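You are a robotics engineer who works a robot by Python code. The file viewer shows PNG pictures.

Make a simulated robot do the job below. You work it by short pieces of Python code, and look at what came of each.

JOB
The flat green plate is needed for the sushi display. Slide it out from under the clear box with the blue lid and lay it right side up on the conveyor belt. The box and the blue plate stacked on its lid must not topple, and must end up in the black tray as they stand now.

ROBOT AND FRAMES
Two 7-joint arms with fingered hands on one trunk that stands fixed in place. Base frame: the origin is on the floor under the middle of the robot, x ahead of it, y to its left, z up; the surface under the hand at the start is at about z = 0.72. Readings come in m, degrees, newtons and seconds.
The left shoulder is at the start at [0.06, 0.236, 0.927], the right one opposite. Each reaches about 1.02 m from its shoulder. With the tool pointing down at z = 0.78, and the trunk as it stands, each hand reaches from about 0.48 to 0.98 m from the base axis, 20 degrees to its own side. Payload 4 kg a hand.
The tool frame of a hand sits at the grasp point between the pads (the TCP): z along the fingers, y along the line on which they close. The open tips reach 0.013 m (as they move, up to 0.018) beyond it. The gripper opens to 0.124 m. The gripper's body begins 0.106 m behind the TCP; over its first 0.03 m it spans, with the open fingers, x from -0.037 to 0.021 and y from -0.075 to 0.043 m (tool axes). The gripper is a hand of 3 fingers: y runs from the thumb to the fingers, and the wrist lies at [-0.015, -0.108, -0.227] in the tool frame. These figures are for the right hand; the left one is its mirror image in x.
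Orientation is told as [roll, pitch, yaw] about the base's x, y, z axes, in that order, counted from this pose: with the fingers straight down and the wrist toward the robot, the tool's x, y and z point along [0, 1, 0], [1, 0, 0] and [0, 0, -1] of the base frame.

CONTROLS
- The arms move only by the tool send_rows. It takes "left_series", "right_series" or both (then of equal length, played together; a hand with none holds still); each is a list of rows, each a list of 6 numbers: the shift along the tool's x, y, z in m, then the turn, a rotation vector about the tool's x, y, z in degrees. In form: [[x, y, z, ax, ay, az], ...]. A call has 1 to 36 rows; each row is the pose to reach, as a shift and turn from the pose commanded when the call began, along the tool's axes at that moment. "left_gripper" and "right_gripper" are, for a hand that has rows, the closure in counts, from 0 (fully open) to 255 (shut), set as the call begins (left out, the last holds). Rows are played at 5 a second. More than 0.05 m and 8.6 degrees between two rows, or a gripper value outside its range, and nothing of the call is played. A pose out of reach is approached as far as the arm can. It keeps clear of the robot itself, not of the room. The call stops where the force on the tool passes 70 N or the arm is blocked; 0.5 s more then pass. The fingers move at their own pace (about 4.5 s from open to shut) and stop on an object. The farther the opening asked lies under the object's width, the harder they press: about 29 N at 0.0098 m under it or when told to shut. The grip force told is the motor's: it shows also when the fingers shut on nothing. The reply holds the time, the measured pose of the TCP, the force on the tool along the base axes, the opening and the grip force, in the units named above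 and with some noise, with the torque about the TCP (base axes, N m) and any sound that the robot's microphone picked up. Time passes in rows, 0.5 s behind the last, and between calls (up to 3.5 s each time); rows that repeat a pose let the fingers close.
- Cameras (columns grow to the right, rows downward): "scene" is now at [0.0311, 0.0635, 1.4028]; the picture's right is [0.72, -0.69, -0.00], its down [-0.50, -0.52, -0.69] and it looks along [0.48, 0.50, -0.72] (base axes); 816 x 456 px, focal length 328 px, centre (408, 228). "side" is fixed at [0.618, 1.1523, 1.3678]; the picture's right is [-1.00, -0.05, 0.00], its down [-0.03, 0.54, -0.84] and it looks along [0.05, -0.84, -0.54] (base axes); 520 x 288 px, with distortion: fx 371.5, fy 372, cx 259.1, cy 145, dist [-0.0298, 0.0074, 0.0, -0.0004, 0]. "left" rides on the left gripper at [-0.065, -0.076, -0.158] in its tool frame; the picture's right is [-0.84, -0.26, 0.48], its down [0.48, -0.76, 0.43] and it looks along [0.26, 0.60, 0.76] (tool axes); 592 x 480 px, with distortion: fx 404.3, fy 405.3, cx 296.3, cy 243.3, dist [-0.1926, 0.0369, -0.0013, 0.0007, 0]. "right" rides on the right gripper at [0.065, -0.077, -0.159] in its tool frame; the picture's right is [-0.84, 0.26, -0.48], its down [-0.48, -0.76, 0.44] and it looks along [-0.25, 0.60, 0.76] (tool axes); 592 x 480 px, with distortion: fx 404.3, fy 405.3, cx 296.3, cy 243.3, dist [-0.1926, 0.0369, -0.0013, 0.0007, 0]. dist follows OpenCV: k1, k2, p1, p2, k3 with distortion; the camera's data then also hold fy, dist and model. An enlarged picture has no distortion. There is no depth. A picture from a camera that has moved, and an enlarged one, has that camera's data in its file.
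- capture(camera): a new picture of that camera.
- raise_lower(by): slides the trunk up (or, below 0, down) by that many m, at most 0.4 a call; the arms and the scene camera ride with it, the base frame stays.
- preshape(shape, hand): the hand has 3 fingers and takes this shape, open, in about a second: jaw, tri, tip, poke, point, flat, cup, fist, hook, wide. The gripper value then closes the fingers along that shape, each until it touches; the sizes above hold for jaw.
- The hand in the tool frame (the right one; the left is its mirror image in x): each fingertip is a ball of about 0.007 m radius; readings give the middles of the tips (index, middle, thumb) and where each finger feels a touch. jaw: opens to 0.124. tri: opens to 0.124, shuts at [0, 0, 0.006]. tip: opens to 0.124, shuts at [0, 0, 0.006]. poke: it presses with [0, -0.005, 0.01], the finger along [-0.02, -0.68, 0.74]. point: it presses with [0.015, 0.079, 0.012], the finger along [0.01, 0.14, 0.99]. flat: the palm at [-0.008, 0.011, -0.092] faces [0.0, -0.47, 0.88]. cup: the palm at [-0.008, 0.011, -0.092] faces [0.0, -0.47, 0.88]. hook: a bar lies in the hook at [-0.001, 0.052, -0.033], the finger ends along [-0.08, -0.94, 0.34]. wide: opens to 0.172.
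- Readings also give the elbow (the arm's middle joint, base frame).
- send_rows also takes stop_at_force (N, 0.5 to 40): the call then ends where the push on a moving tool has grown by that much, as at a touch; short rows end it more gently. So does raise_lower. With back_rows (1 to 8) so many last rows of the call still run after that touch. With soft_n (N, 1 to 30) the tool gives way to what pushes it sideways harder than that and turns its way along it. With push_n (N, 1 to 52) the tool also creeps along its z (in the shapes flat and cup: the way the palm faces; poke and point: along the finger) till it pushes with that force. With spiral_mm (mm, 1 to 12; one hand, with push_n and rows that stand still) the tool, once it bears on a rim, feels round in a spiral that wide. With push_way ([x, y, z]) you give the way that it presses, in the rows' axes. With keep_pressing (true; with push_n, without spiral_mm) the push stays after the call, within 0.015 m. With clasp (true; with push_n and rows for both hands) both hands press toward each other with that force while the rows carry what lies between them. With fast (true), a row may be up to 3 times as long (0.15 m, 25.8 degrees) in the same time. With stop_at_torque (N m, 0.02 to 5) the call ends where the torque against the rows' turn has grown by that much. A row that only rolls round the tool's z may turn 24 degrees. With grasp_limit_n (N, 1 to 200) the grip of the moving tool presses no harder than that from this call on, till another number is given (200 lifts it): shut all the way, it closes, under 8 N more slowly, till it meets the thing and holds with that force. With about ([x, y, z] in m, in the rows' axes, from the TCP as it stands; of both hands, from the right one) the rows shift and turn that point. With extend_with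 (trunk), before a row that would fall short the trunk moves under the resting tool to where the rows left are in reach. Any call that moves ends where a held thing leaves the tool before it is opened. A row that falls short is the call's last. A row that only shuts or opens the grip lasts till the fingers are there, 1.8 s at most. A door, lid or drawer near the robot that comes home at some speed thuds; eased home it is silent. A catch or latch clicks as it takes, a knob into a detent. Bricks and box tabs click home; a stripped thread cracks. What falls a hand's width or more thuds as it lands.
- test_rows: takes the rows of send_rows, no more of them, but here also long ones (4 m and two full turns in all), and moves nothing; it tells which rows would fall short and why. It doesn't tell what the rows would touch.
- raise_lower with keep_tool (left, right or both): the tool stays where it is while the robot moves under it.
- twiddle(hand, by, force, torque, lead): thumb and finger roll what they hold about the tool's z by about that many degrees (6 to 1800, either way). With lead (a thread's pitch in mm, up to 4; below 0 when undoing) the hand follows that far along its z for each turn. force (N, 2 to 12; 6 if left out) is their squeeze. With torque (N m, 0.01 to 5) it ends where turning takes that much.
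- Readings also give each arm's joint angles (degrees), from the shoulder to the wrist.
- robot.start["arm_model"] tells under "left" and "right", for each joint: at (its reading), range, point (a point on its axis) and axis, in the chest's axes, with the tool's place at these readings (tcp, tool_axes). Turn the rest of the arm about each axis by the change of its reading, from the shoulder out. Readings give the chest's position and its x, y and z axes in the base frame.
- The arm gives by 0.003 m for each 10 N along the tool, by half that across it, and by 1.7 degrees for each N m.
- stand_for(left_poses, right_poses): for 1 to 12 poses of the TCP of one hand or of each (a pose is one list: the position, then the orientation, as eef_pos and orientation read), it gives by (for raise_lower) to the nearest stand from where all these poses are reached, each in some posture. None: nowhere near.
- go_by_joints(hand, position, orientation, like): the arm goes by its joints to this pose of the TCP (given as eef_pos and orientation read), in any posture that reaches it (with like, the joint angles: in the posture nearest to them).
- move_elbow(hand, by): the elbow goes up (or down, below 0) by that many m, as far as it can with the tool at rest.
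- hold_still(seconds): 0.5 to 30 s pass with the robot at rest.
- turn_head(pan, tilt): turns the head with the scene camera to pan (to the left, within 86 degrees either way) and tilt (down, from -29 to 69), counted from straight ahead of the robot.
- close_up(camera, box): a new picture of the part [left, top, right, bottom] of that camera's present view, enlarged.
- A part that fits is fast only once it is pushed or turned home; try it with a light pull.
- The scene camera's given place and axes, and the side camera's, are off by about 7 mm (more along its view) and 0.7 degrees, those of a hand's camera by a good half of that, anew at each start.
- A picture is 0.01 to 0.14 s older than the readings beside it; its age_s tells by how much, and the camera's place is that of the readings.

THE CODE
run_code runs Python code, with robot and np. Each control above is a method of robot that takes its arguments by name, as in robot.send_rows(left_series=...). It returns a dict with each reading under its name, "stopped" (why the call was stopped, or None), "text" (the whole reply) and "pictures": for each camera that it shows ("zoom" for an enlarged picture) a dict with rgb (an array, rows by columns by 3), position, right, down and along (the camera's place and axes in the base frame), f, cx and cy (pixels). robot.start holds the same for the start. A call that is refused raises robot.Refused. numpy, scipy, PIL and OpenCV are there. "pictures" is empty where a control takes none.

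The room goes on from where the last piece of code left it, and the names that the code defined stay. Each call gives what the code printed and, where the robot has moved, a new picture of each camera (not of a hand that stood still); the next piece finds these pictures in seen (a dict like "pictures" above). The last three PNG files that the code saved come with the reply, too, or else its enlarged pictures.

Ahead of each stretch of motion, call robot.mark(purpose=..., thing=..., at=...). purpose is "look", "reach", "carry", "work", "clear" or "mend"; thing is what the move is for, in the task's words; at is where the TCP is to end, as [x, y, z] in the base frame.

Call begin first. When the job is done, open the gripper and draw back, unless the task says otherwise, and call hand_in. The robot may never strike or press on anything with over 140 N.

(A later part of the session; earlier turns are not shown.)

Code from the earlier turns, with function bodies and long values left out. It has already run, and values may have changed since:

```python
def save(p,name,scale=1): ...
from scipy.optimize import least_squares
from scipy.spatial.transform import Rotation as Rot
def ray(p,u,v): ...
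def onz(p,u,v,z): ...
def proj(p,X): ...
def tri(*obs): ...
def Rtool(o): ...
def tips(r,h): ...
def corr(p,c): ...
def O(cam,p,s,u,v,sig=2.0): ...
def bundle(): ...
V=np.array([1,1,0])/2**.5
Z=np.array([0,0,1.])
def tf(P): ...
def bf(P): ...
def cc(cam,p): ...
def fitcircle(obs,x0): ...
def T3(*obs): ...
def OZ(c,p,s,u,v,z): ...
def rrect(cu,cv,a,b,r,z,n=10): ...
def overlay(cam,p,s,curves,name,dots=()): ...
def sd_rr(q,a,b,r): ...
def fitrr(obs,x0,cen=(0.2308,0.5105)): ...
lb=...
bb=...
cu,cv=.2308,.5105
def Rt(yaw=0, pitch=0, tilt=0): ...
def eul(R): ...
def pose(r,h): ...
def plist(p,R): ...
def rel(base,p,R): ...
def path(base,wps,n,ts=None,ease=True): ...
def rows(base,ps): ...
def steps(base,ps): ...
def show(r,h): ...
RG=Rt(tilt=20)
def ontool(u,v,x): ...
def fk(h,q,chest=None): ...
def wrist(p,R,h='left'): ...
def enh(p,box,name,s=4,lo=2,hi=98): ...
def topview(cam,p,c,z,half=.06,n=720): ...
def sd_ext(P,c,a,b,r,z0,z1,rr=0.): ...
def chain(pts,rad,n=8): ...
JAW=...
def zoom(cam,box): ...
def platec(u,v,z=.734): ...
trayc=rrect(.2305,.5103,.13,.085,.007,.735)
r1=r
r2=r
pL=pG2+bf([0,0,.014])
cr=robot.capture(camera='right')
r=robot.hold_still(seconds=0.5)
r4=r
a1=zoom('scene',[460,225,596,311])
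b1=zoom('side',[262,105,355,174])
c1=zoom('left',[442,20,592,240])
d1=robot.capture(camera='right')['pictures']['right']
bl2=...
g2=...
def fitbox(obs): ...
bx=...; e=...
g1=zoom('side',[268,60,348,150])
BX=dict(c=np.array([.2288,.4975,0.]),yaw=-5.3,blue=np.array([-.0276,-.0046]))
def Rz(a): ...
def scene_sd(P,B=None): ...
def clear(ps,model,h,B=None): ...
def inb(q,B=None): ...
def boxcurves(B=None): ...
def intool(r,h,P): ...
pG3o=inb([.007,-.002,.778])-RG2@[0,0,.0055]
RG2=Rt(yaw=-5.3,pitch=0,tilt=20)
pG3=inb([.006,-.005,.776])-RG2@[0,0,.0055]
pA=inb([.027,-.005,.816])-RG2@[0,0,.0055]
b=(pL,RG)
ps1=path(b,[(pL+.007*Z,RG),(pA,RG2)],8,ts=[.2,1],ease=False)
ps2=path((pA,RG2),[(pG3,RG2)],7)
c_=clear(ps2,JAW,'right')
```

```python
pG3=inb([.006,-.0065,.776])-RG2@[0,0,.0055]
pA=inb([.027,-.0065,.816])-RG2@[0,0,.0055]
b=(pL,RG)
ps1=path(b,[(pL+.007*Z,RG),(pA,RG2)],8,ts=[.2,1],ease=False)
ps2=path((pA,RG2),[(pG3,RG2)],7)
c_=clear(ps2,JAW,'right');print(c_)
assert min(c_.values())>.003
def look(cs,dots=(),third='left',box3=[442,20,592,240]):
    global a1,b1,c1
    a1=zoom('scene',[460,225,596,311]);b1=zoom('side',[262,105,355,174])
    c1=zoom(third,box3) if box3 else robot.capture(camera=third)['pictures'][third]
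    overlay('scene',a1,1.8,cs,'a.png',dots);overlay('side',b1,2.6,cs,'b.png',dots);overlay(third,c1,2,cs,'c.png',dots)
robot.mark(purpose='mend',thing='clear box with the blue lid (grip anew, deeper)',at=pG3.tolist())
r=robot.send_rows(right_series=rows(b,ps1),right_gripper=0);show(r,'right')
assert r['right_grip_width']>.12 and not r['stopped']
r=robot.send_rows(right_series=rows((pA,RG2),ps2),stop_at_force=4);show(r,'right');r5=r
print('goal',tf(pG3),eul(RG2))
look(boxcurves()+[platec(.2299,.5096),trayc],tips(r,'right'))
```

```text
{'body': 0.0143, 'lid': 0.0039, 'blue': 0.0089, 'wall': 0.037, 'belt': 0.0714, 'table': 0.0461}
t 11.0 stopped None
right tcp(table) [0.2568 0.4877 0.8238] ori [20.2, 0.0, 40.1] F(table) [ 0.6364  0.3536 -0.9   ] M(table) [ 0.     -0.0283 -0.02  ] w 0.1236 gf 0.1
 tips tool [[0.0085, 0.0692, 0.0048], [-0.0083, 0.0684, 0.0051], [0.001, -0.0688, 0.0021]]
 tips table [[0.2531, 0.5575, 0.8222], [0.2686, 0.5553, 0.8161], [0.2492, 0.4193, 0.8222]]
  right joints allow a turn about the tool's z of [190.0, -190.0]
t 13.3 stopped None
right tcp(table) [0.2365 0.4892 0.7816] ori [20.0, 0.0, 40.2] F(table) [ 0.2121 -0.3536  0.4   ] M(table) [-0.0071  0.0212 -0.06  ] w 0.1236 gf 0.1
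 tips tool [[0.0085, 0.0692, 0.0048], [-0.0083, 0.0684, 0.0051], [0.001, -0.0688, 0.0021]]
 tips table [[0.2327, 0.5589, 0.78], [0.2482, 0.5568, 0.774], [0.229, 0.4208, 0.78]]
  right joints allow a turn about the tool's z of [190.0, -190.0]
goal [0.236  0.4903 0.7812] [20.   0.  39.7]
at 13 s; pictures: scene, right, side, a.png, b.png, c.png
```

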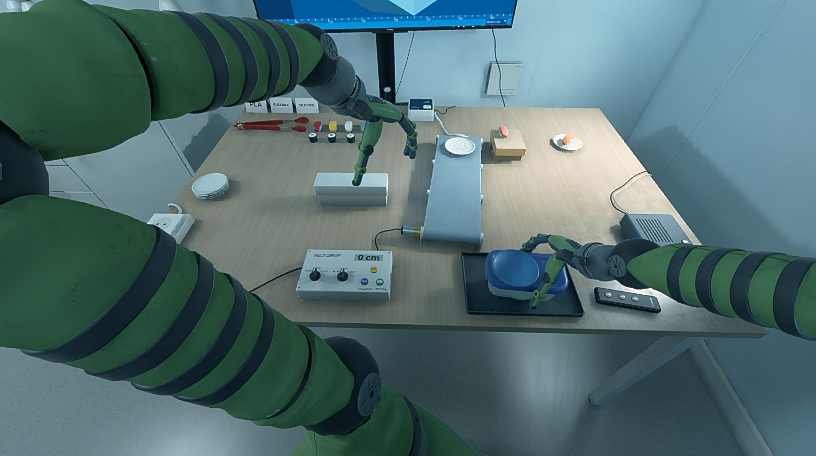

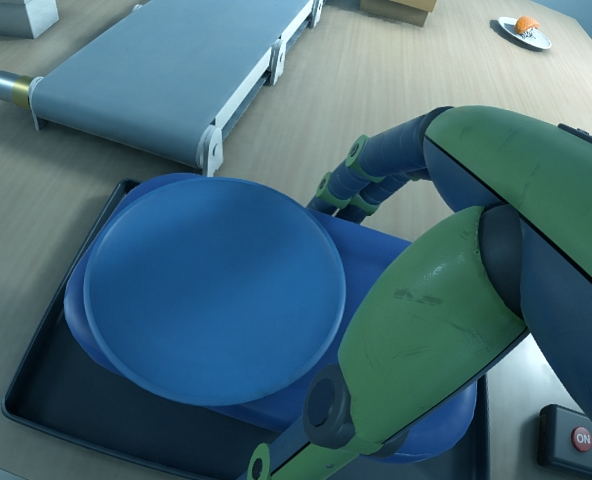

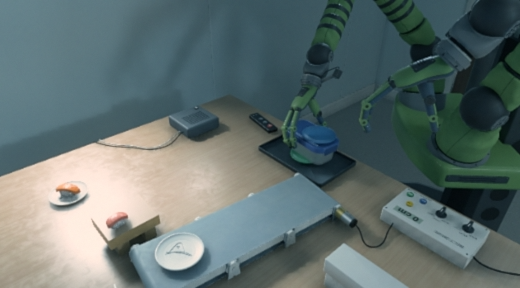

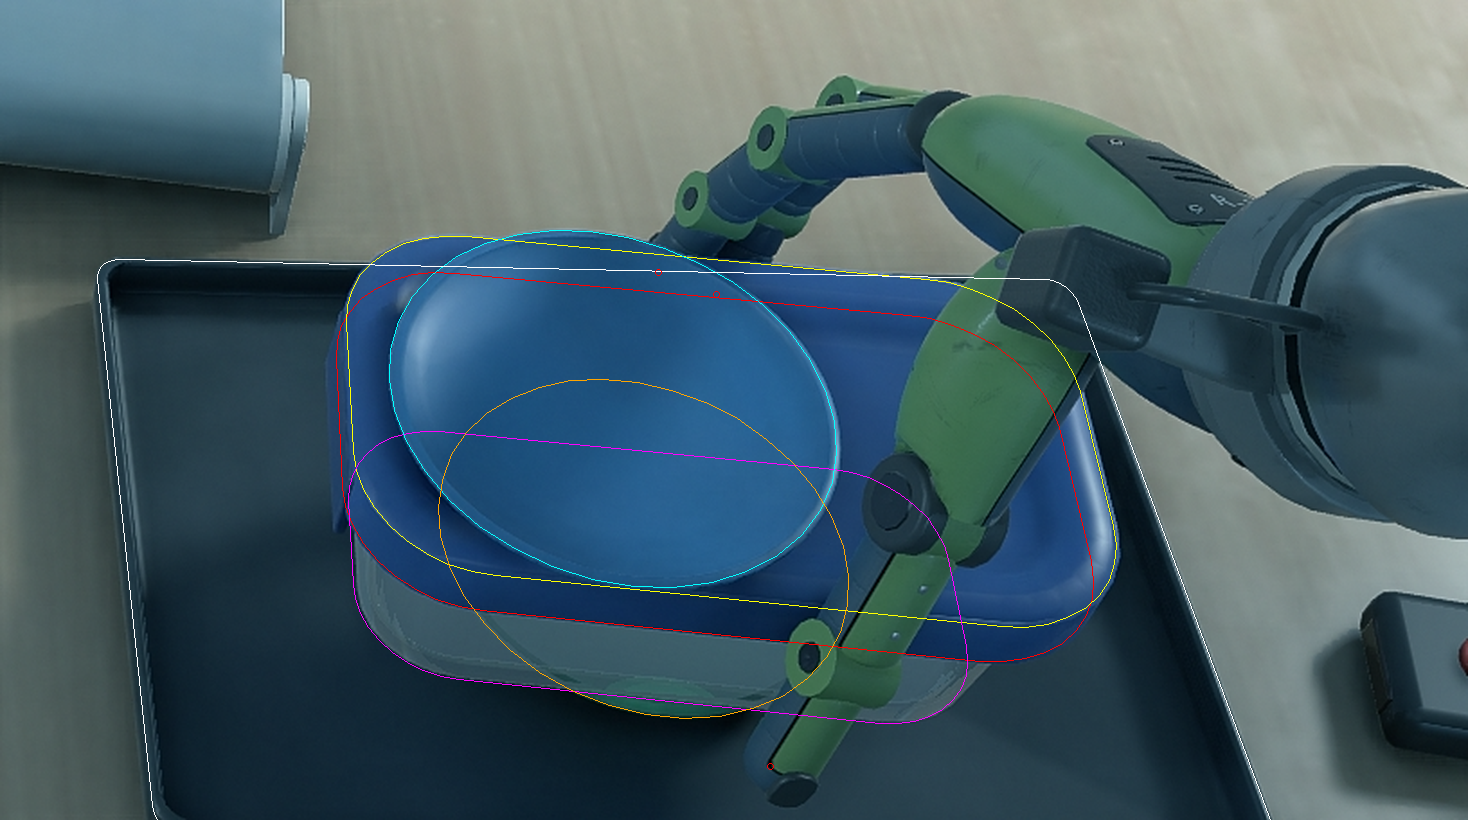

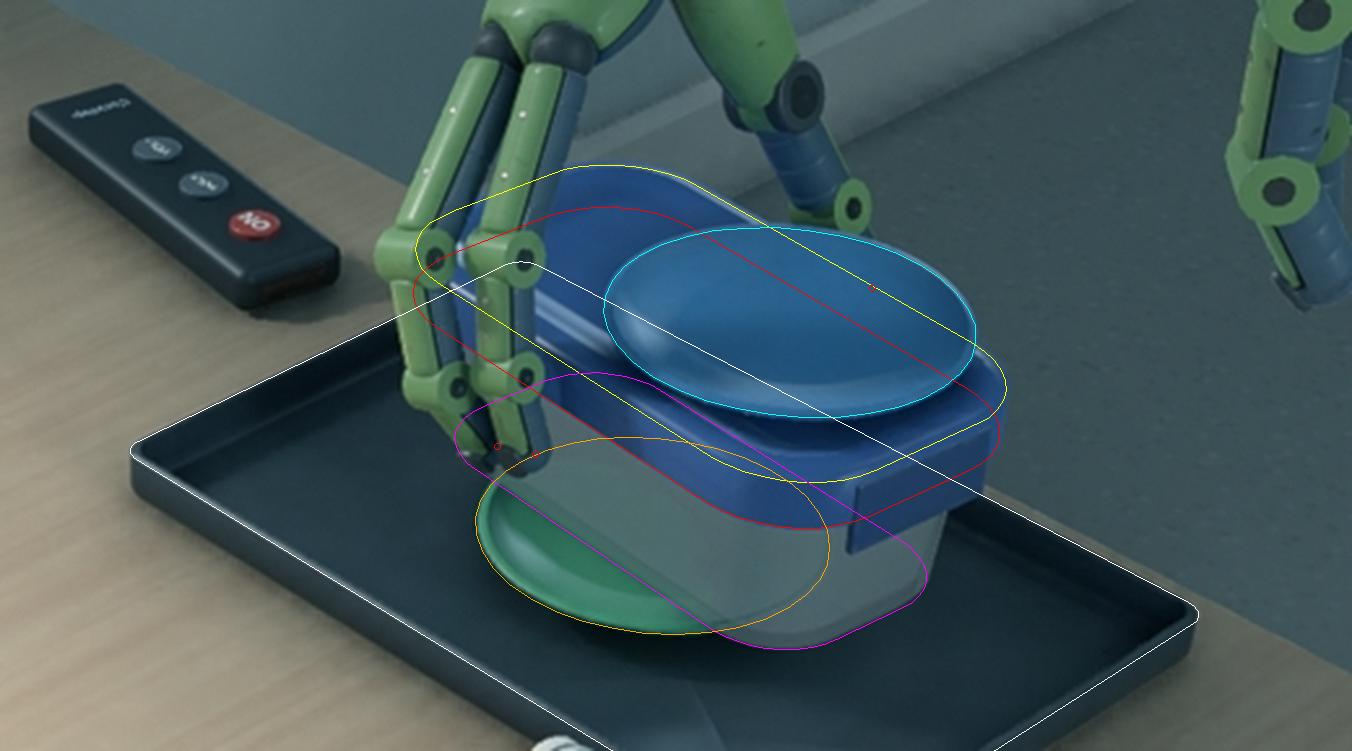

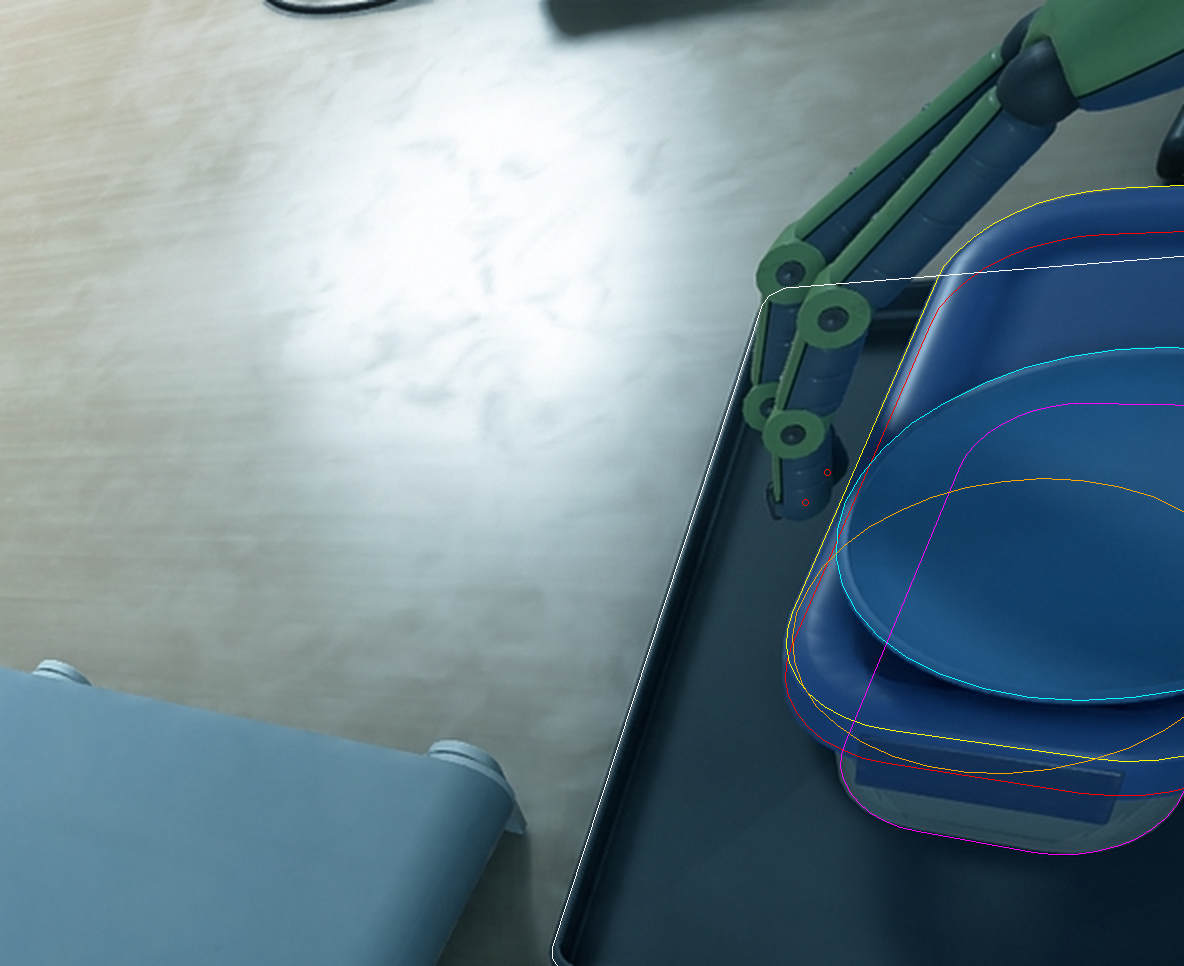

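```python
pG4=pG3+bf([0,.0015,0])
r=robot.send_rows(right_series=rows((pG3,RG2),[(pG4,RG2)]*6),right_gripper=100,grasp_limit_n=14)
show(r,'right');r6=r
def touches(r,h):
    p,R=pose(r,h);return [None if t is None else tf(p+R@np.array(t)).round(4).tolist() for t in r.get(h+'_touch',[])]
print(touches(r,'right'))
look(boxcurves()+[platec(.2299,.5096),trayc],tips(r,'right'))
```

```text
t 15.3 stopped None
right tcp(table) [0.2367 0.491  0.7823] ori [20.0, 0.0, 40.2] F(table) [-0.5657  0.2828 -0.1   ] M(table) [-0.0071  0.0212 -0.03  ] w 0.0922 gf 13.9
 tips tool [[0.0091, 0.0525, 0.0045], [-0.0088, 0.0503, 0.0046], [-0.0005, -0.0492, 0.0057]]
 tips table [[0.2311, 0.5442, 0.7812], [0.2476, 0.5406, 0.775], [0.2311, 0.4421, 0.7768]]
  left_mean force [-0.05, -0.09, -0.04]
  right_mean force [-0.22, -0.22, 1.07]
  right_touch [[0.009, 0.0536, -0.004], [-0.009, 0.0448, 0.0033], [-0.0001, -0.0446, -0.0217]]
  right joints allow a turn about the tool's z of [190.0, -190.0]
[[0.2342, 0.545, 0.7891], [0.2478, 0.535, 0.7761], [0.2405, 0.4459, 0.8027]]
at 16 s; pictures: scene, right, side, a.png, b.png, c.png
```

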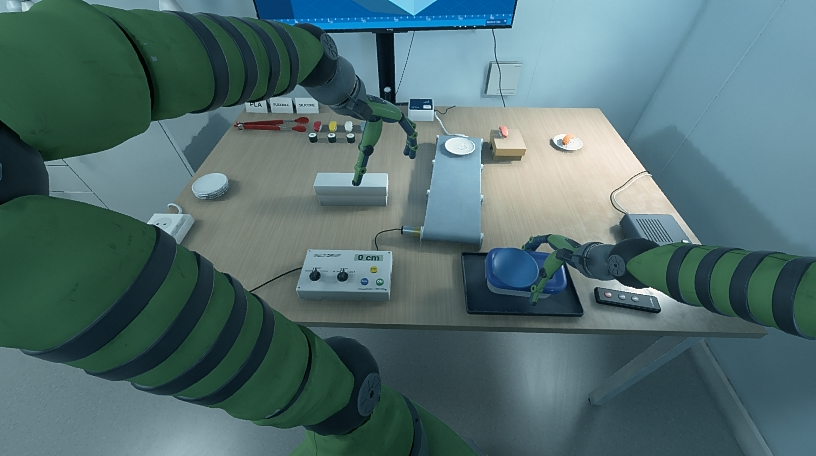

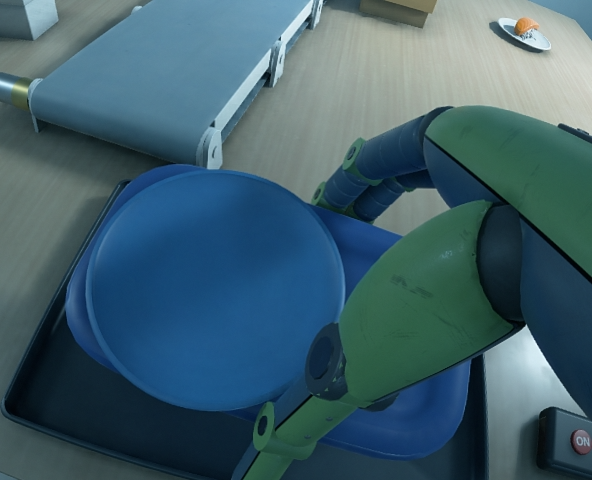

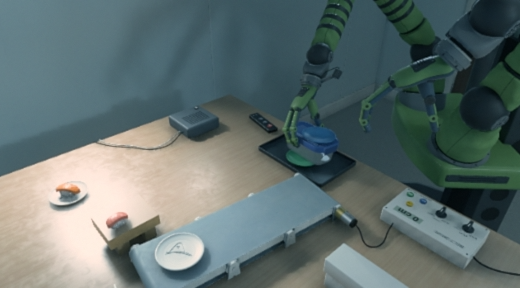

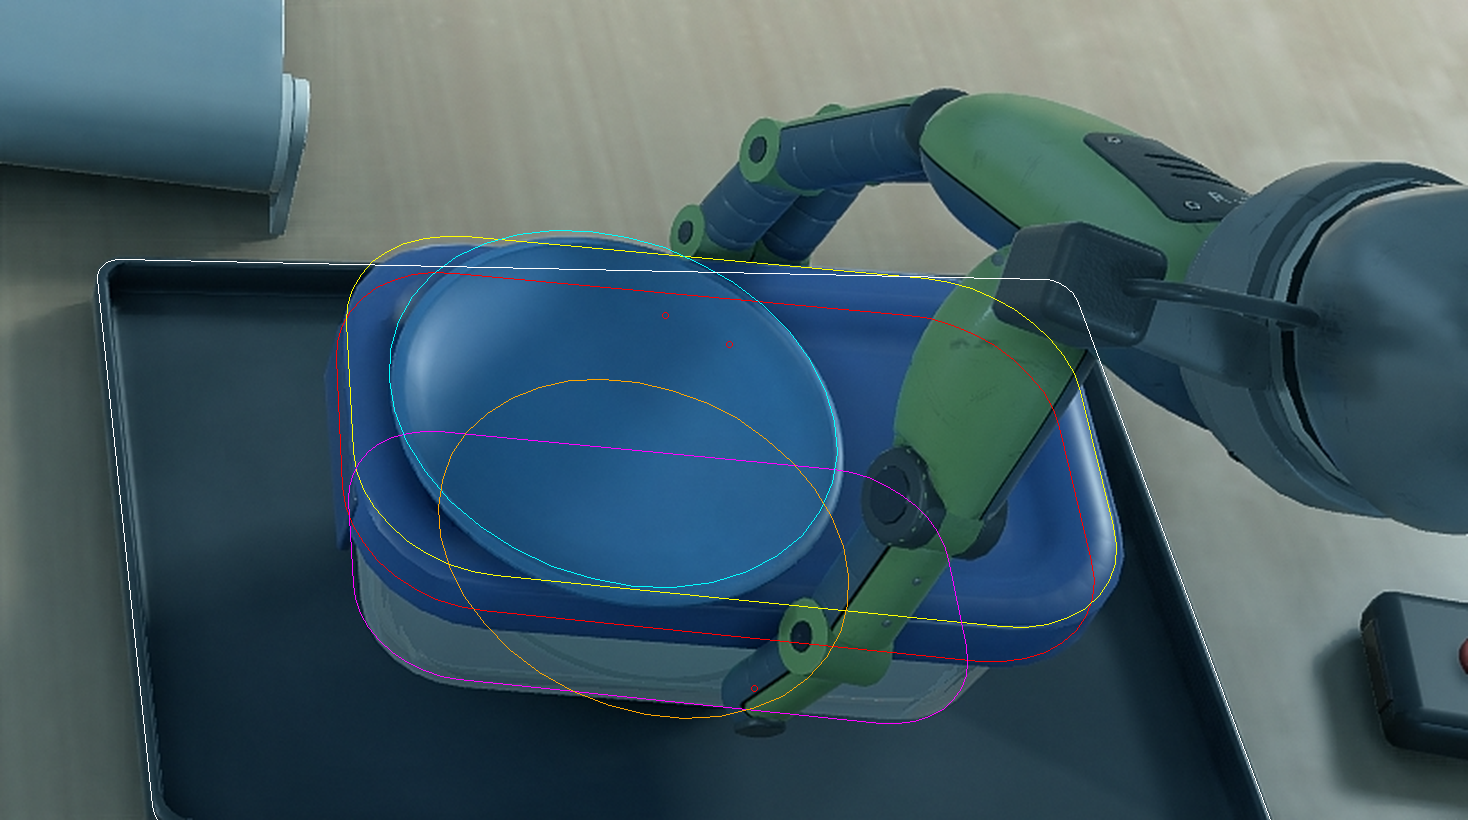

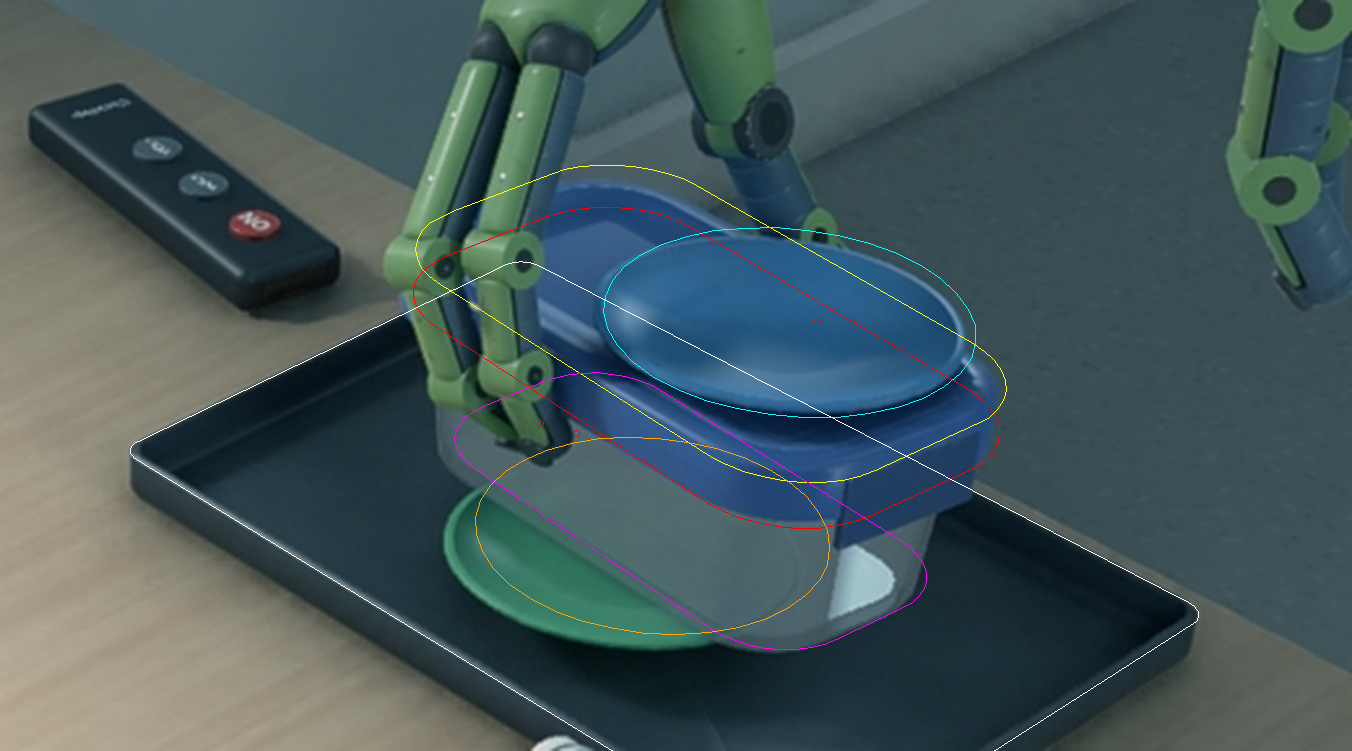

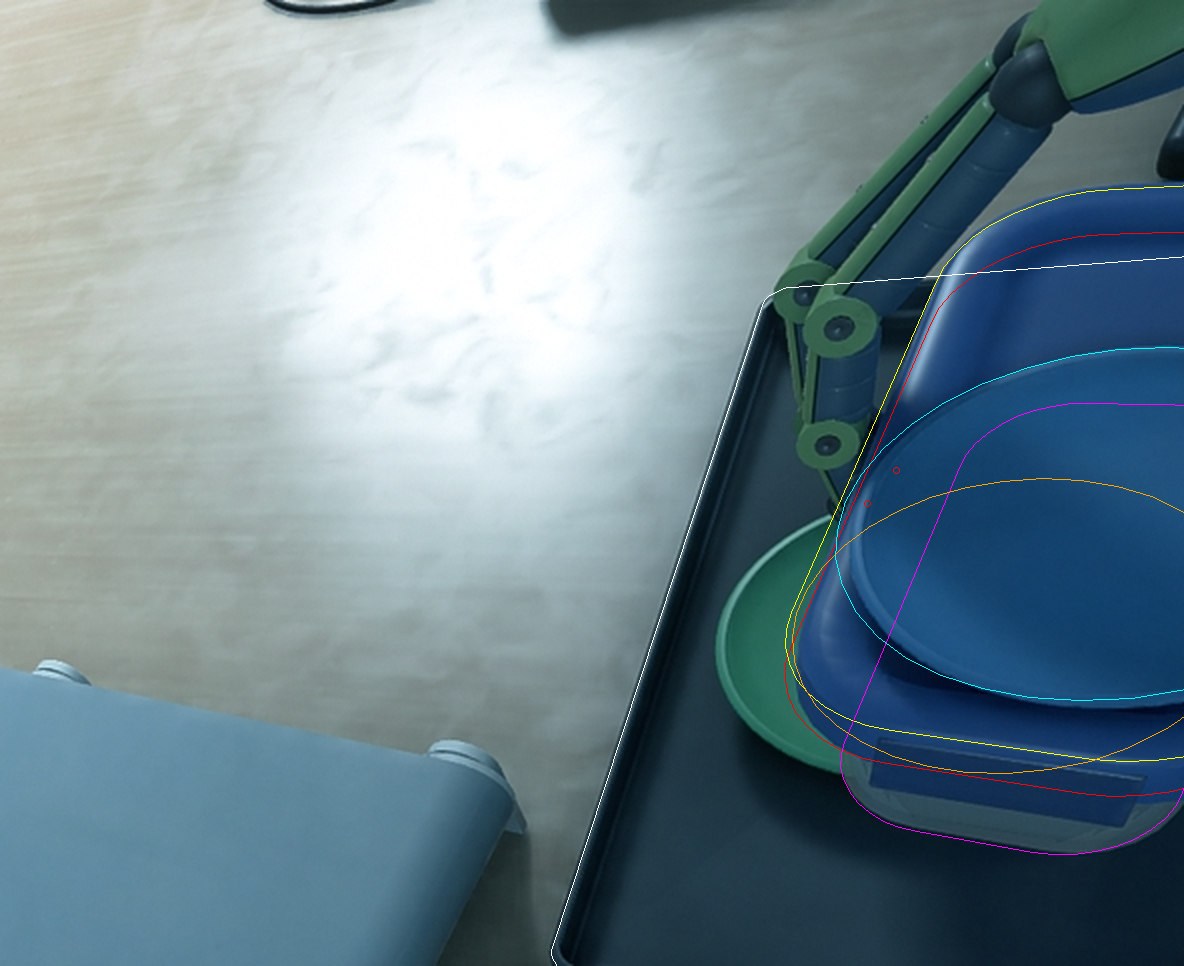

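```python
look([],())
d1=robot.capture(camera='right')['pictures']['right']
print(a1['age_s'],b1['age_s'],c1['age_s'])
```

```text
0.036 0.075 0.022
at 17 s; pictures: a.png, b.png, c.png
```

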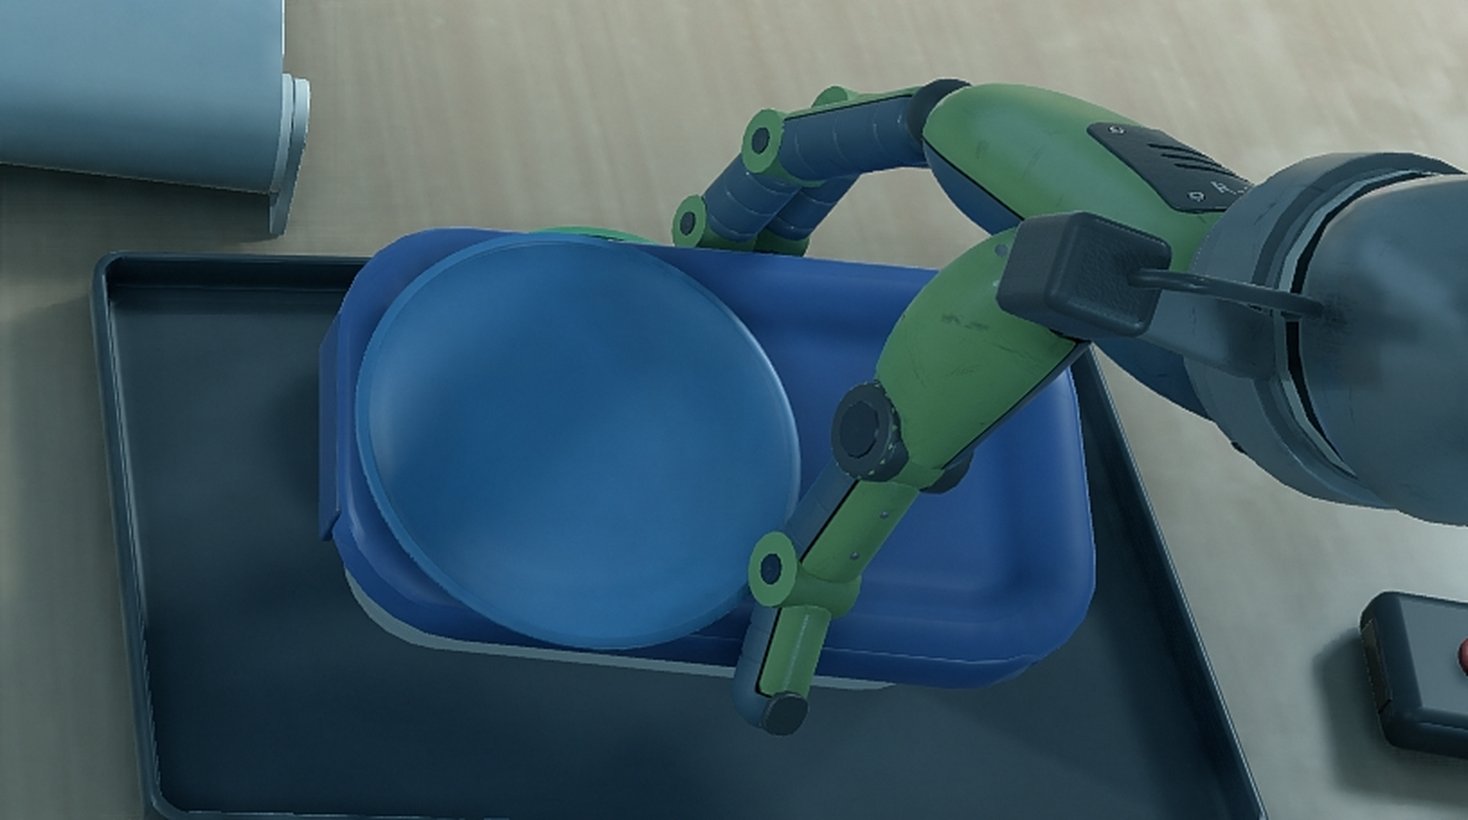

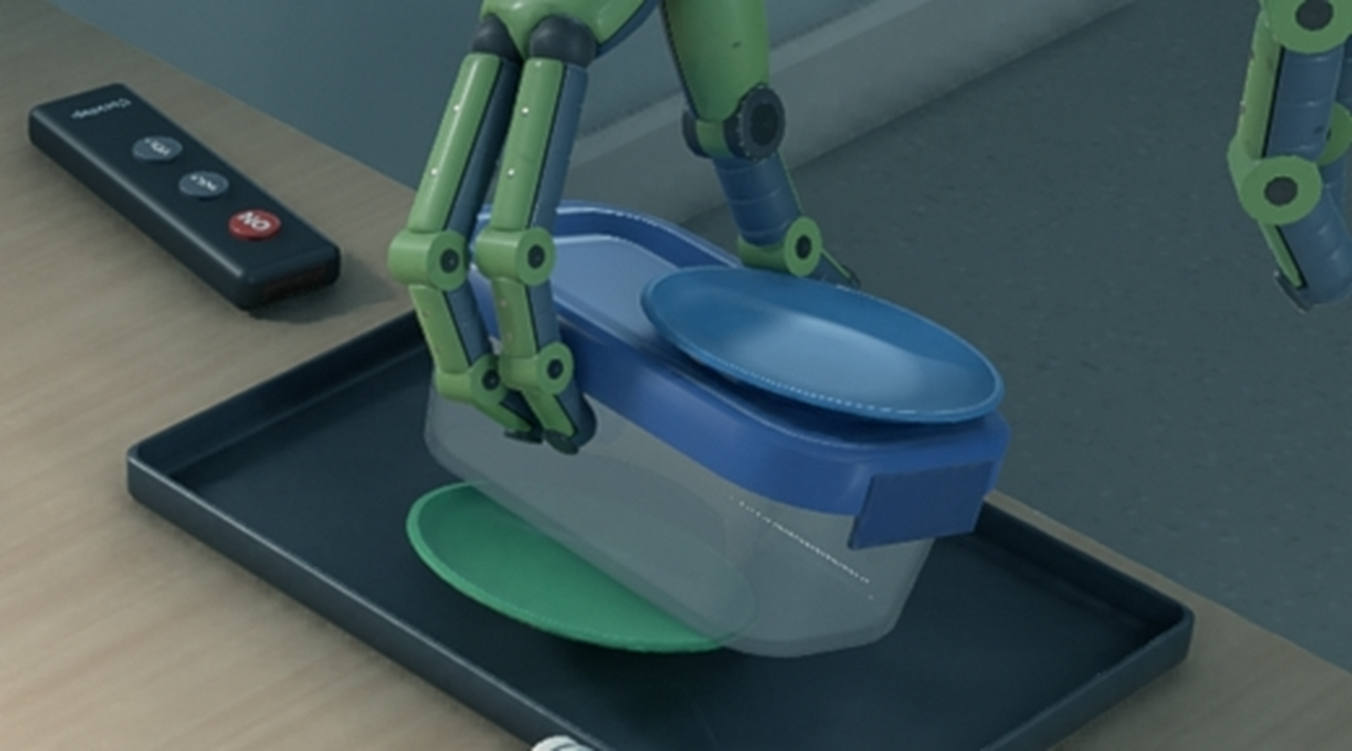

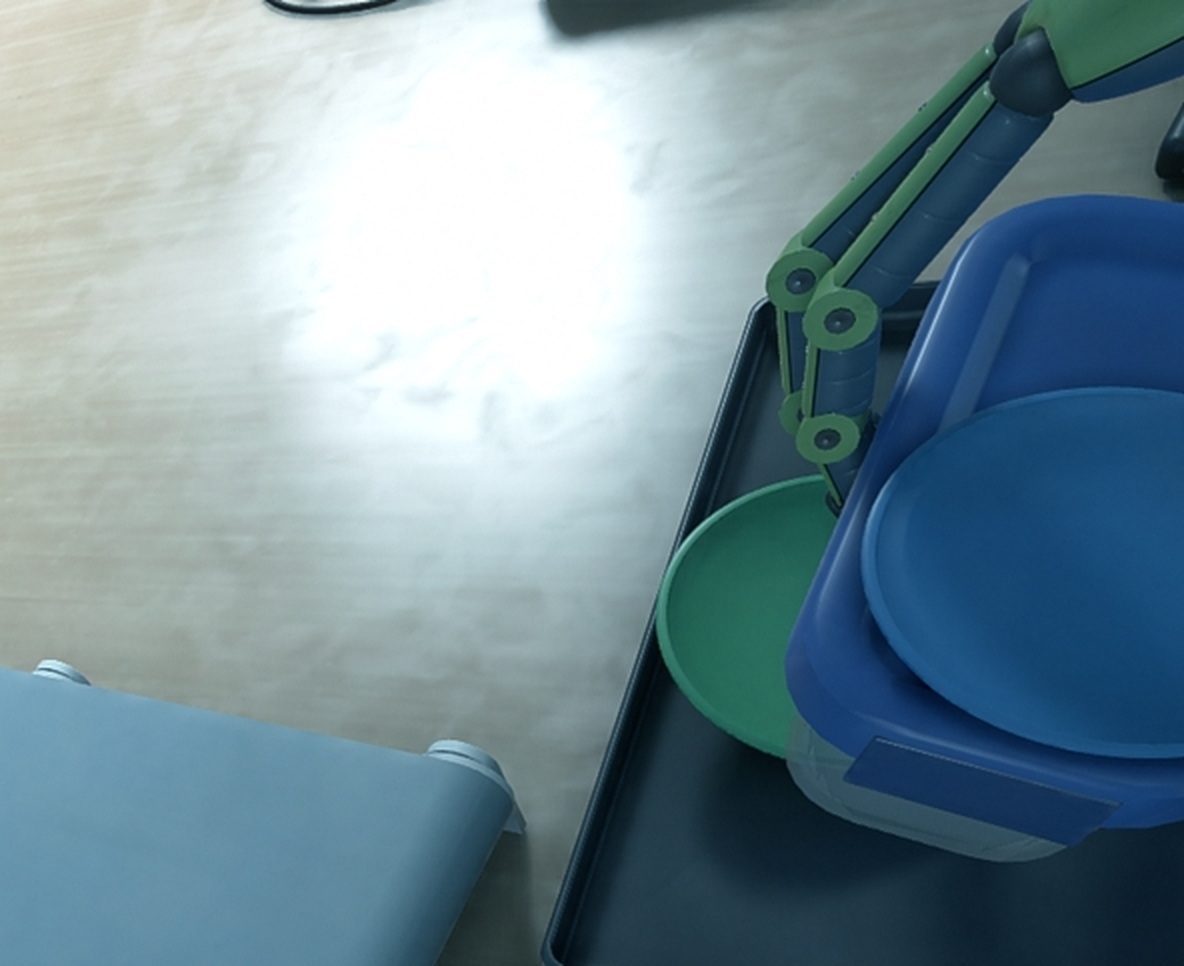

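```python
L=dict(lft=T3(('scene',a1,1.8,338,315),('side',b1,2.6,876,476),('left',c1,2,877,738)),
lfb=T3(('scene',a1,1.8,319,347),('side',b1,2.6,855,548),('left',c1,2,845,778)),
lnt=T3(('scene',a1,1.8,337,512),('side',b1,2.6,996,462),('left',c1,2,1118,804)),
lnb=T3(('scene',a1,1.8,320,539),('side',b1,2.6,975,530),('left',c1,2,1075,846)))
for k in L: print(k,L[k])
def fitcirc3(obs,x0,rad=.05):
    def res(x):
        n=bf(Rot.from_rotvec([x[3],x[4],0]).apply([0,0,1]));c=bf(x[:3]);r=[]
        for cam,p,s,pts in obs:
            q=cc(cam,p)
            e1=np.cross(n,V);e1/=np.linalg.norm(e1);e2=np.cross(n,e1);t=np.linspace(0,2*np.pi,361)
            poly=(proj(q,c+rad*(np.outer(np.cos(t),e1)+np.outer(np.sin(t),e2)))*s)
            k=np.linalg.norm(c-q['position'])/q['f']/s*1000
            for u,v in pts:
                i=np.argmin(np.linalg.norm(poly[:-1]-[u,v],axis=1));d=poly[i+1]-poly[i];d/=np.linalg.norm(d);w=np.array([u,v])-poly[i]
                r.append((d[0]*w[1]-d[1]*w[0])*k)
        return np.array(r)
    s=least_squares(res,x0,x_scale=[.01,.01,.01,.1,.1],diff_step=1e-4);return s.x[:3],np.degrees(s.x[3:]),np.abs(s.fun).max().round(1)
print('blue',fitcirc3([('scene',a1,1.8,[(355,405),(385,310),(450,257),(555,233),(690,273),(770,360),(801,470),(610,649),(480,612),(390,525)]),
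 ('side',b1,2.6,[(641,300),(670,272),(730,266),(900,305),(1003,388),(920,422),(790,400),(690,355)]),
 ('left',c1,2,[(862,555),(910,455),(1010,402),(1110,387),(905,655),(1020,733),(1150,758)])],[.19,.49,.81,.25,0.01],.0503))
print('green',fitcirc3([('scene',a1,1.8,[(535,232),(580,226),(630,233)]),
 ('side',b1,2.6,[(405,523),(425,492),(455,483),(440,580),(530,627),(660,653),(720,647)]),
 ('left',c1,2,[(656,620),(690,535),(760,488),(820,476),(690,700),(780,756)])],[.22,.54,.74,.25,0.01]))
def fitbox6(obs,pts3,x0):
    def res(x):
        Rb=Rot.from_rotvec(x[3:]).as_matrix();c=x[:3];r=[]
        for cam,p,s,shape,pts in obs:
            for u,v in pts:
                o,d=ray(cc(cam,p),u/s,v/s);o=(tf(o)-c)@Rb;d=tf(d)@Rb;P=o+d*(shape[3]-.735-o[2])/d[2]
                r.append(sd_rr(P[:2],*shape[:3])*.7)
        for m,P in pts3: r+=list(Rb@np.array(m)+c-P)
        return np.array(r)*1000
    s=least_squares(res,x0,x_scale=[.01,.01,.01,.1,.1,.1]);return s.x[:3],np.degrees(s.x[3:]),np.abs(s.fun).max().round(1)
LM=dict(lft=[-.0851,.0246,.064],lfb=[-.0851,.0246,.0432],lnt=[-.0851,-.0246,.064],lnb=[-.0851,-.0246,.0432])
print('box',fitbox6([('scene',a1,1.8,lb,[(450,639),(700,662),(960,688),(1020,672)]),('side',b1,2.6,lb,[(620,407),(720,474),(830,516)]),
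  ('scene',a1,1.8,bb,[(430,647),(650,667),(860,690)]),('side',b1,2.6,bb,[(440,467),(600,572),(790,658),(875,641)]),('left',c1,2,bb,[(815,802),(900,835),(1020,862)])],[(LM[k],L[k][0]) for k in L],[.229,.5,.735,.25,0,-.05]))
print('thumb IP',T3(('scene',a1,1.8,771,568),('side',b1,2.6,804,247)),'MCP',T3(('scene',a1,1.8,860,428),('side',b1,2.6,763,121)),'nail',T3(('scene',a1,1.8,785,714),('side',b1,2.6,850,277)))
print('iDIP',T3(('scene',a1,1.8,689,222),('side',b1,2.6,555,369),('left',c1,2,827,439)),'mDIP',T3(('side',b1,2.6,491,380),('left',c1,2,806,415)))
save(d1,'a.png',2)
```

```text
lft (array([0.1444, 0.526 , 0.802 ]), array([0.2, 0.1, 0.3]))
lfb (array([0.1443, 0.5317, 0.7822]), array([0.2, 0.1, 0.4]))
lnt (array([0.1403, 0.4793, 0.7885]), array([0.3, 0.4, 0.5]))
lnb (array([0.1402, 0.4846, 0.769 ]), array([0.3, 0.3, 0.2]))
blue (array([0.1934, 0.4898, 0.8061]), array([14.5382, -0.6387]), np.float64(1.2))
green (array([0.2245, 0.5453, 0.742 ]), array([14.0487, -1.6612]), np.float64(1.2))
box (array([0.228 , 0.5138, 0.733 ]), array([16.1178, -0.2002, -4.4805]), np.float64(2.2))
thumb IP (array([0.2295, 0.4545, 0.8066]), array([0., 0.])) MCP (array([0.2402, 0.4648, 0.8458]), array([0.2, 0.2])) nail (array([0.2317, 0.4294, 0.7867]), array([0.7, 0.7]))
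iDIP (array([0.2323, 0.554 , 0.8054]), array([0.4, 0.2, 0.4])) mDIP (array([0.2475, 0.5619, 0.7977]), array([0.3, 0.3]))
at 17 s; pictures: a.png
```

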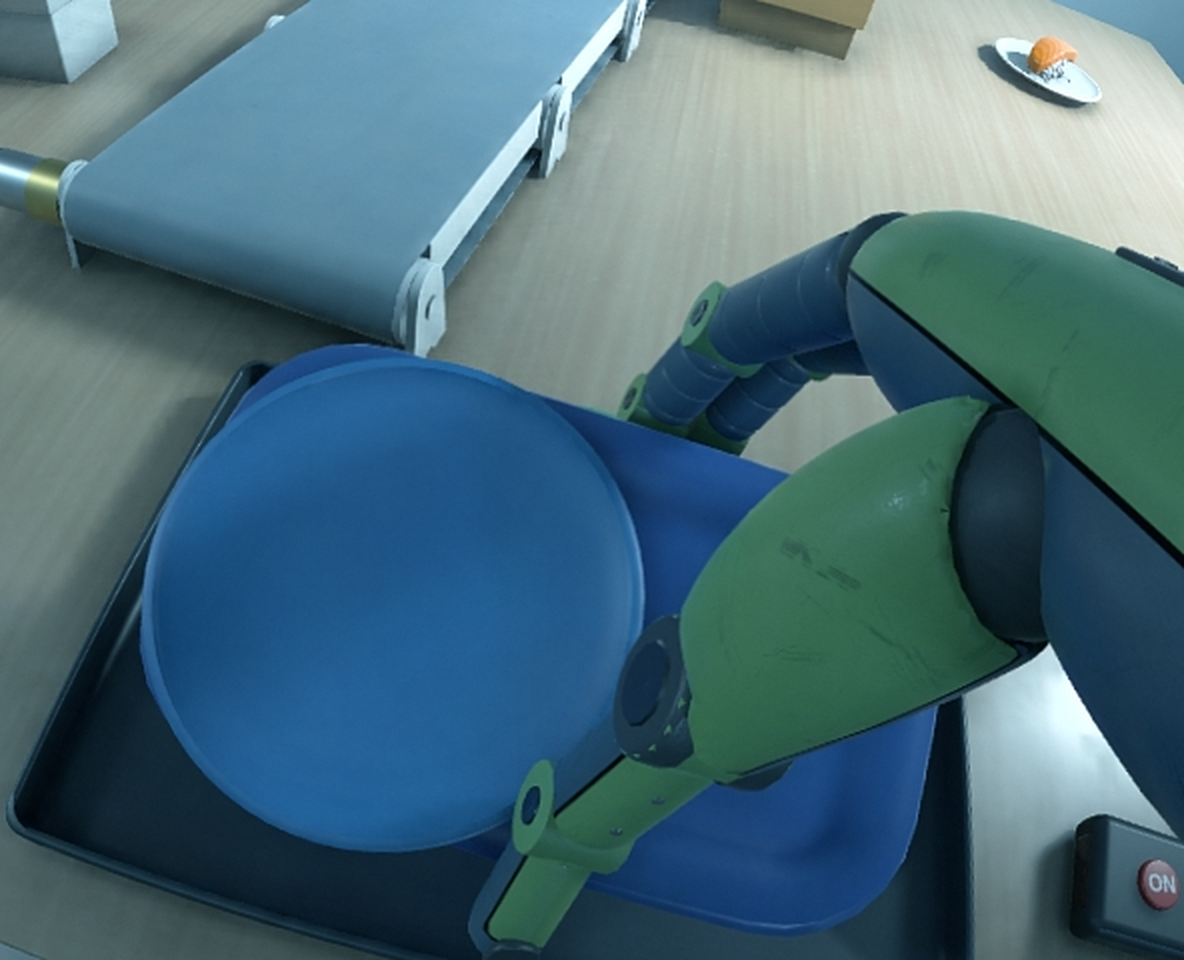

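```python
t_=robot.test_rows(right_series=[[0,0,0,0,0,0]]);print(t_['text'],list(t_.keys()))
print(list(cr.keys()))
print('cam right',tf(d1['position']),tf(r6['right_eef_pos']+Rtool(r6['right_orientation'])@[.065,-.077,-.159]))
print('tray FL',T3(('scene',a1,1.8,98,257),('left',c1,2,545,955)),'FR',OZ('side',b1,2.6,130,457,.7345),'NL',OZ('side',b1,2.6,1190,617,.7345))
e1=zoom('left',[490,60,592,190]);e2=zoom('side',[280,135,330,175])
save(e1,'a.png',2);save(e2,'b.png',2.6)
```

```text
every row is in reach
right fingertips at the last pose, as now bent (base frame): [[0.549, 0.221, 0.781], [0.56, 0.209, 0.776], [0.471, 0.147, 0.779]] ['stopped', 'text', 'every row is in reach', 'right fingertips at the last pose, as now bent (base frame)', 'pictures']
['stopped', 'text', 'taken', 'pictures']
cam right [0.2232 0.4154 0.9562] [0.2236 0.4148 0.9539]
tray FL (array([0.1022, 0.5952, 0.7372]), array([1.5, 1.5])) FR [0.3564 0.5952 0.7345] NL [0.1034 0.43   0.7345]
at 17 s; pictures: scene, side, a.png, b.png
```

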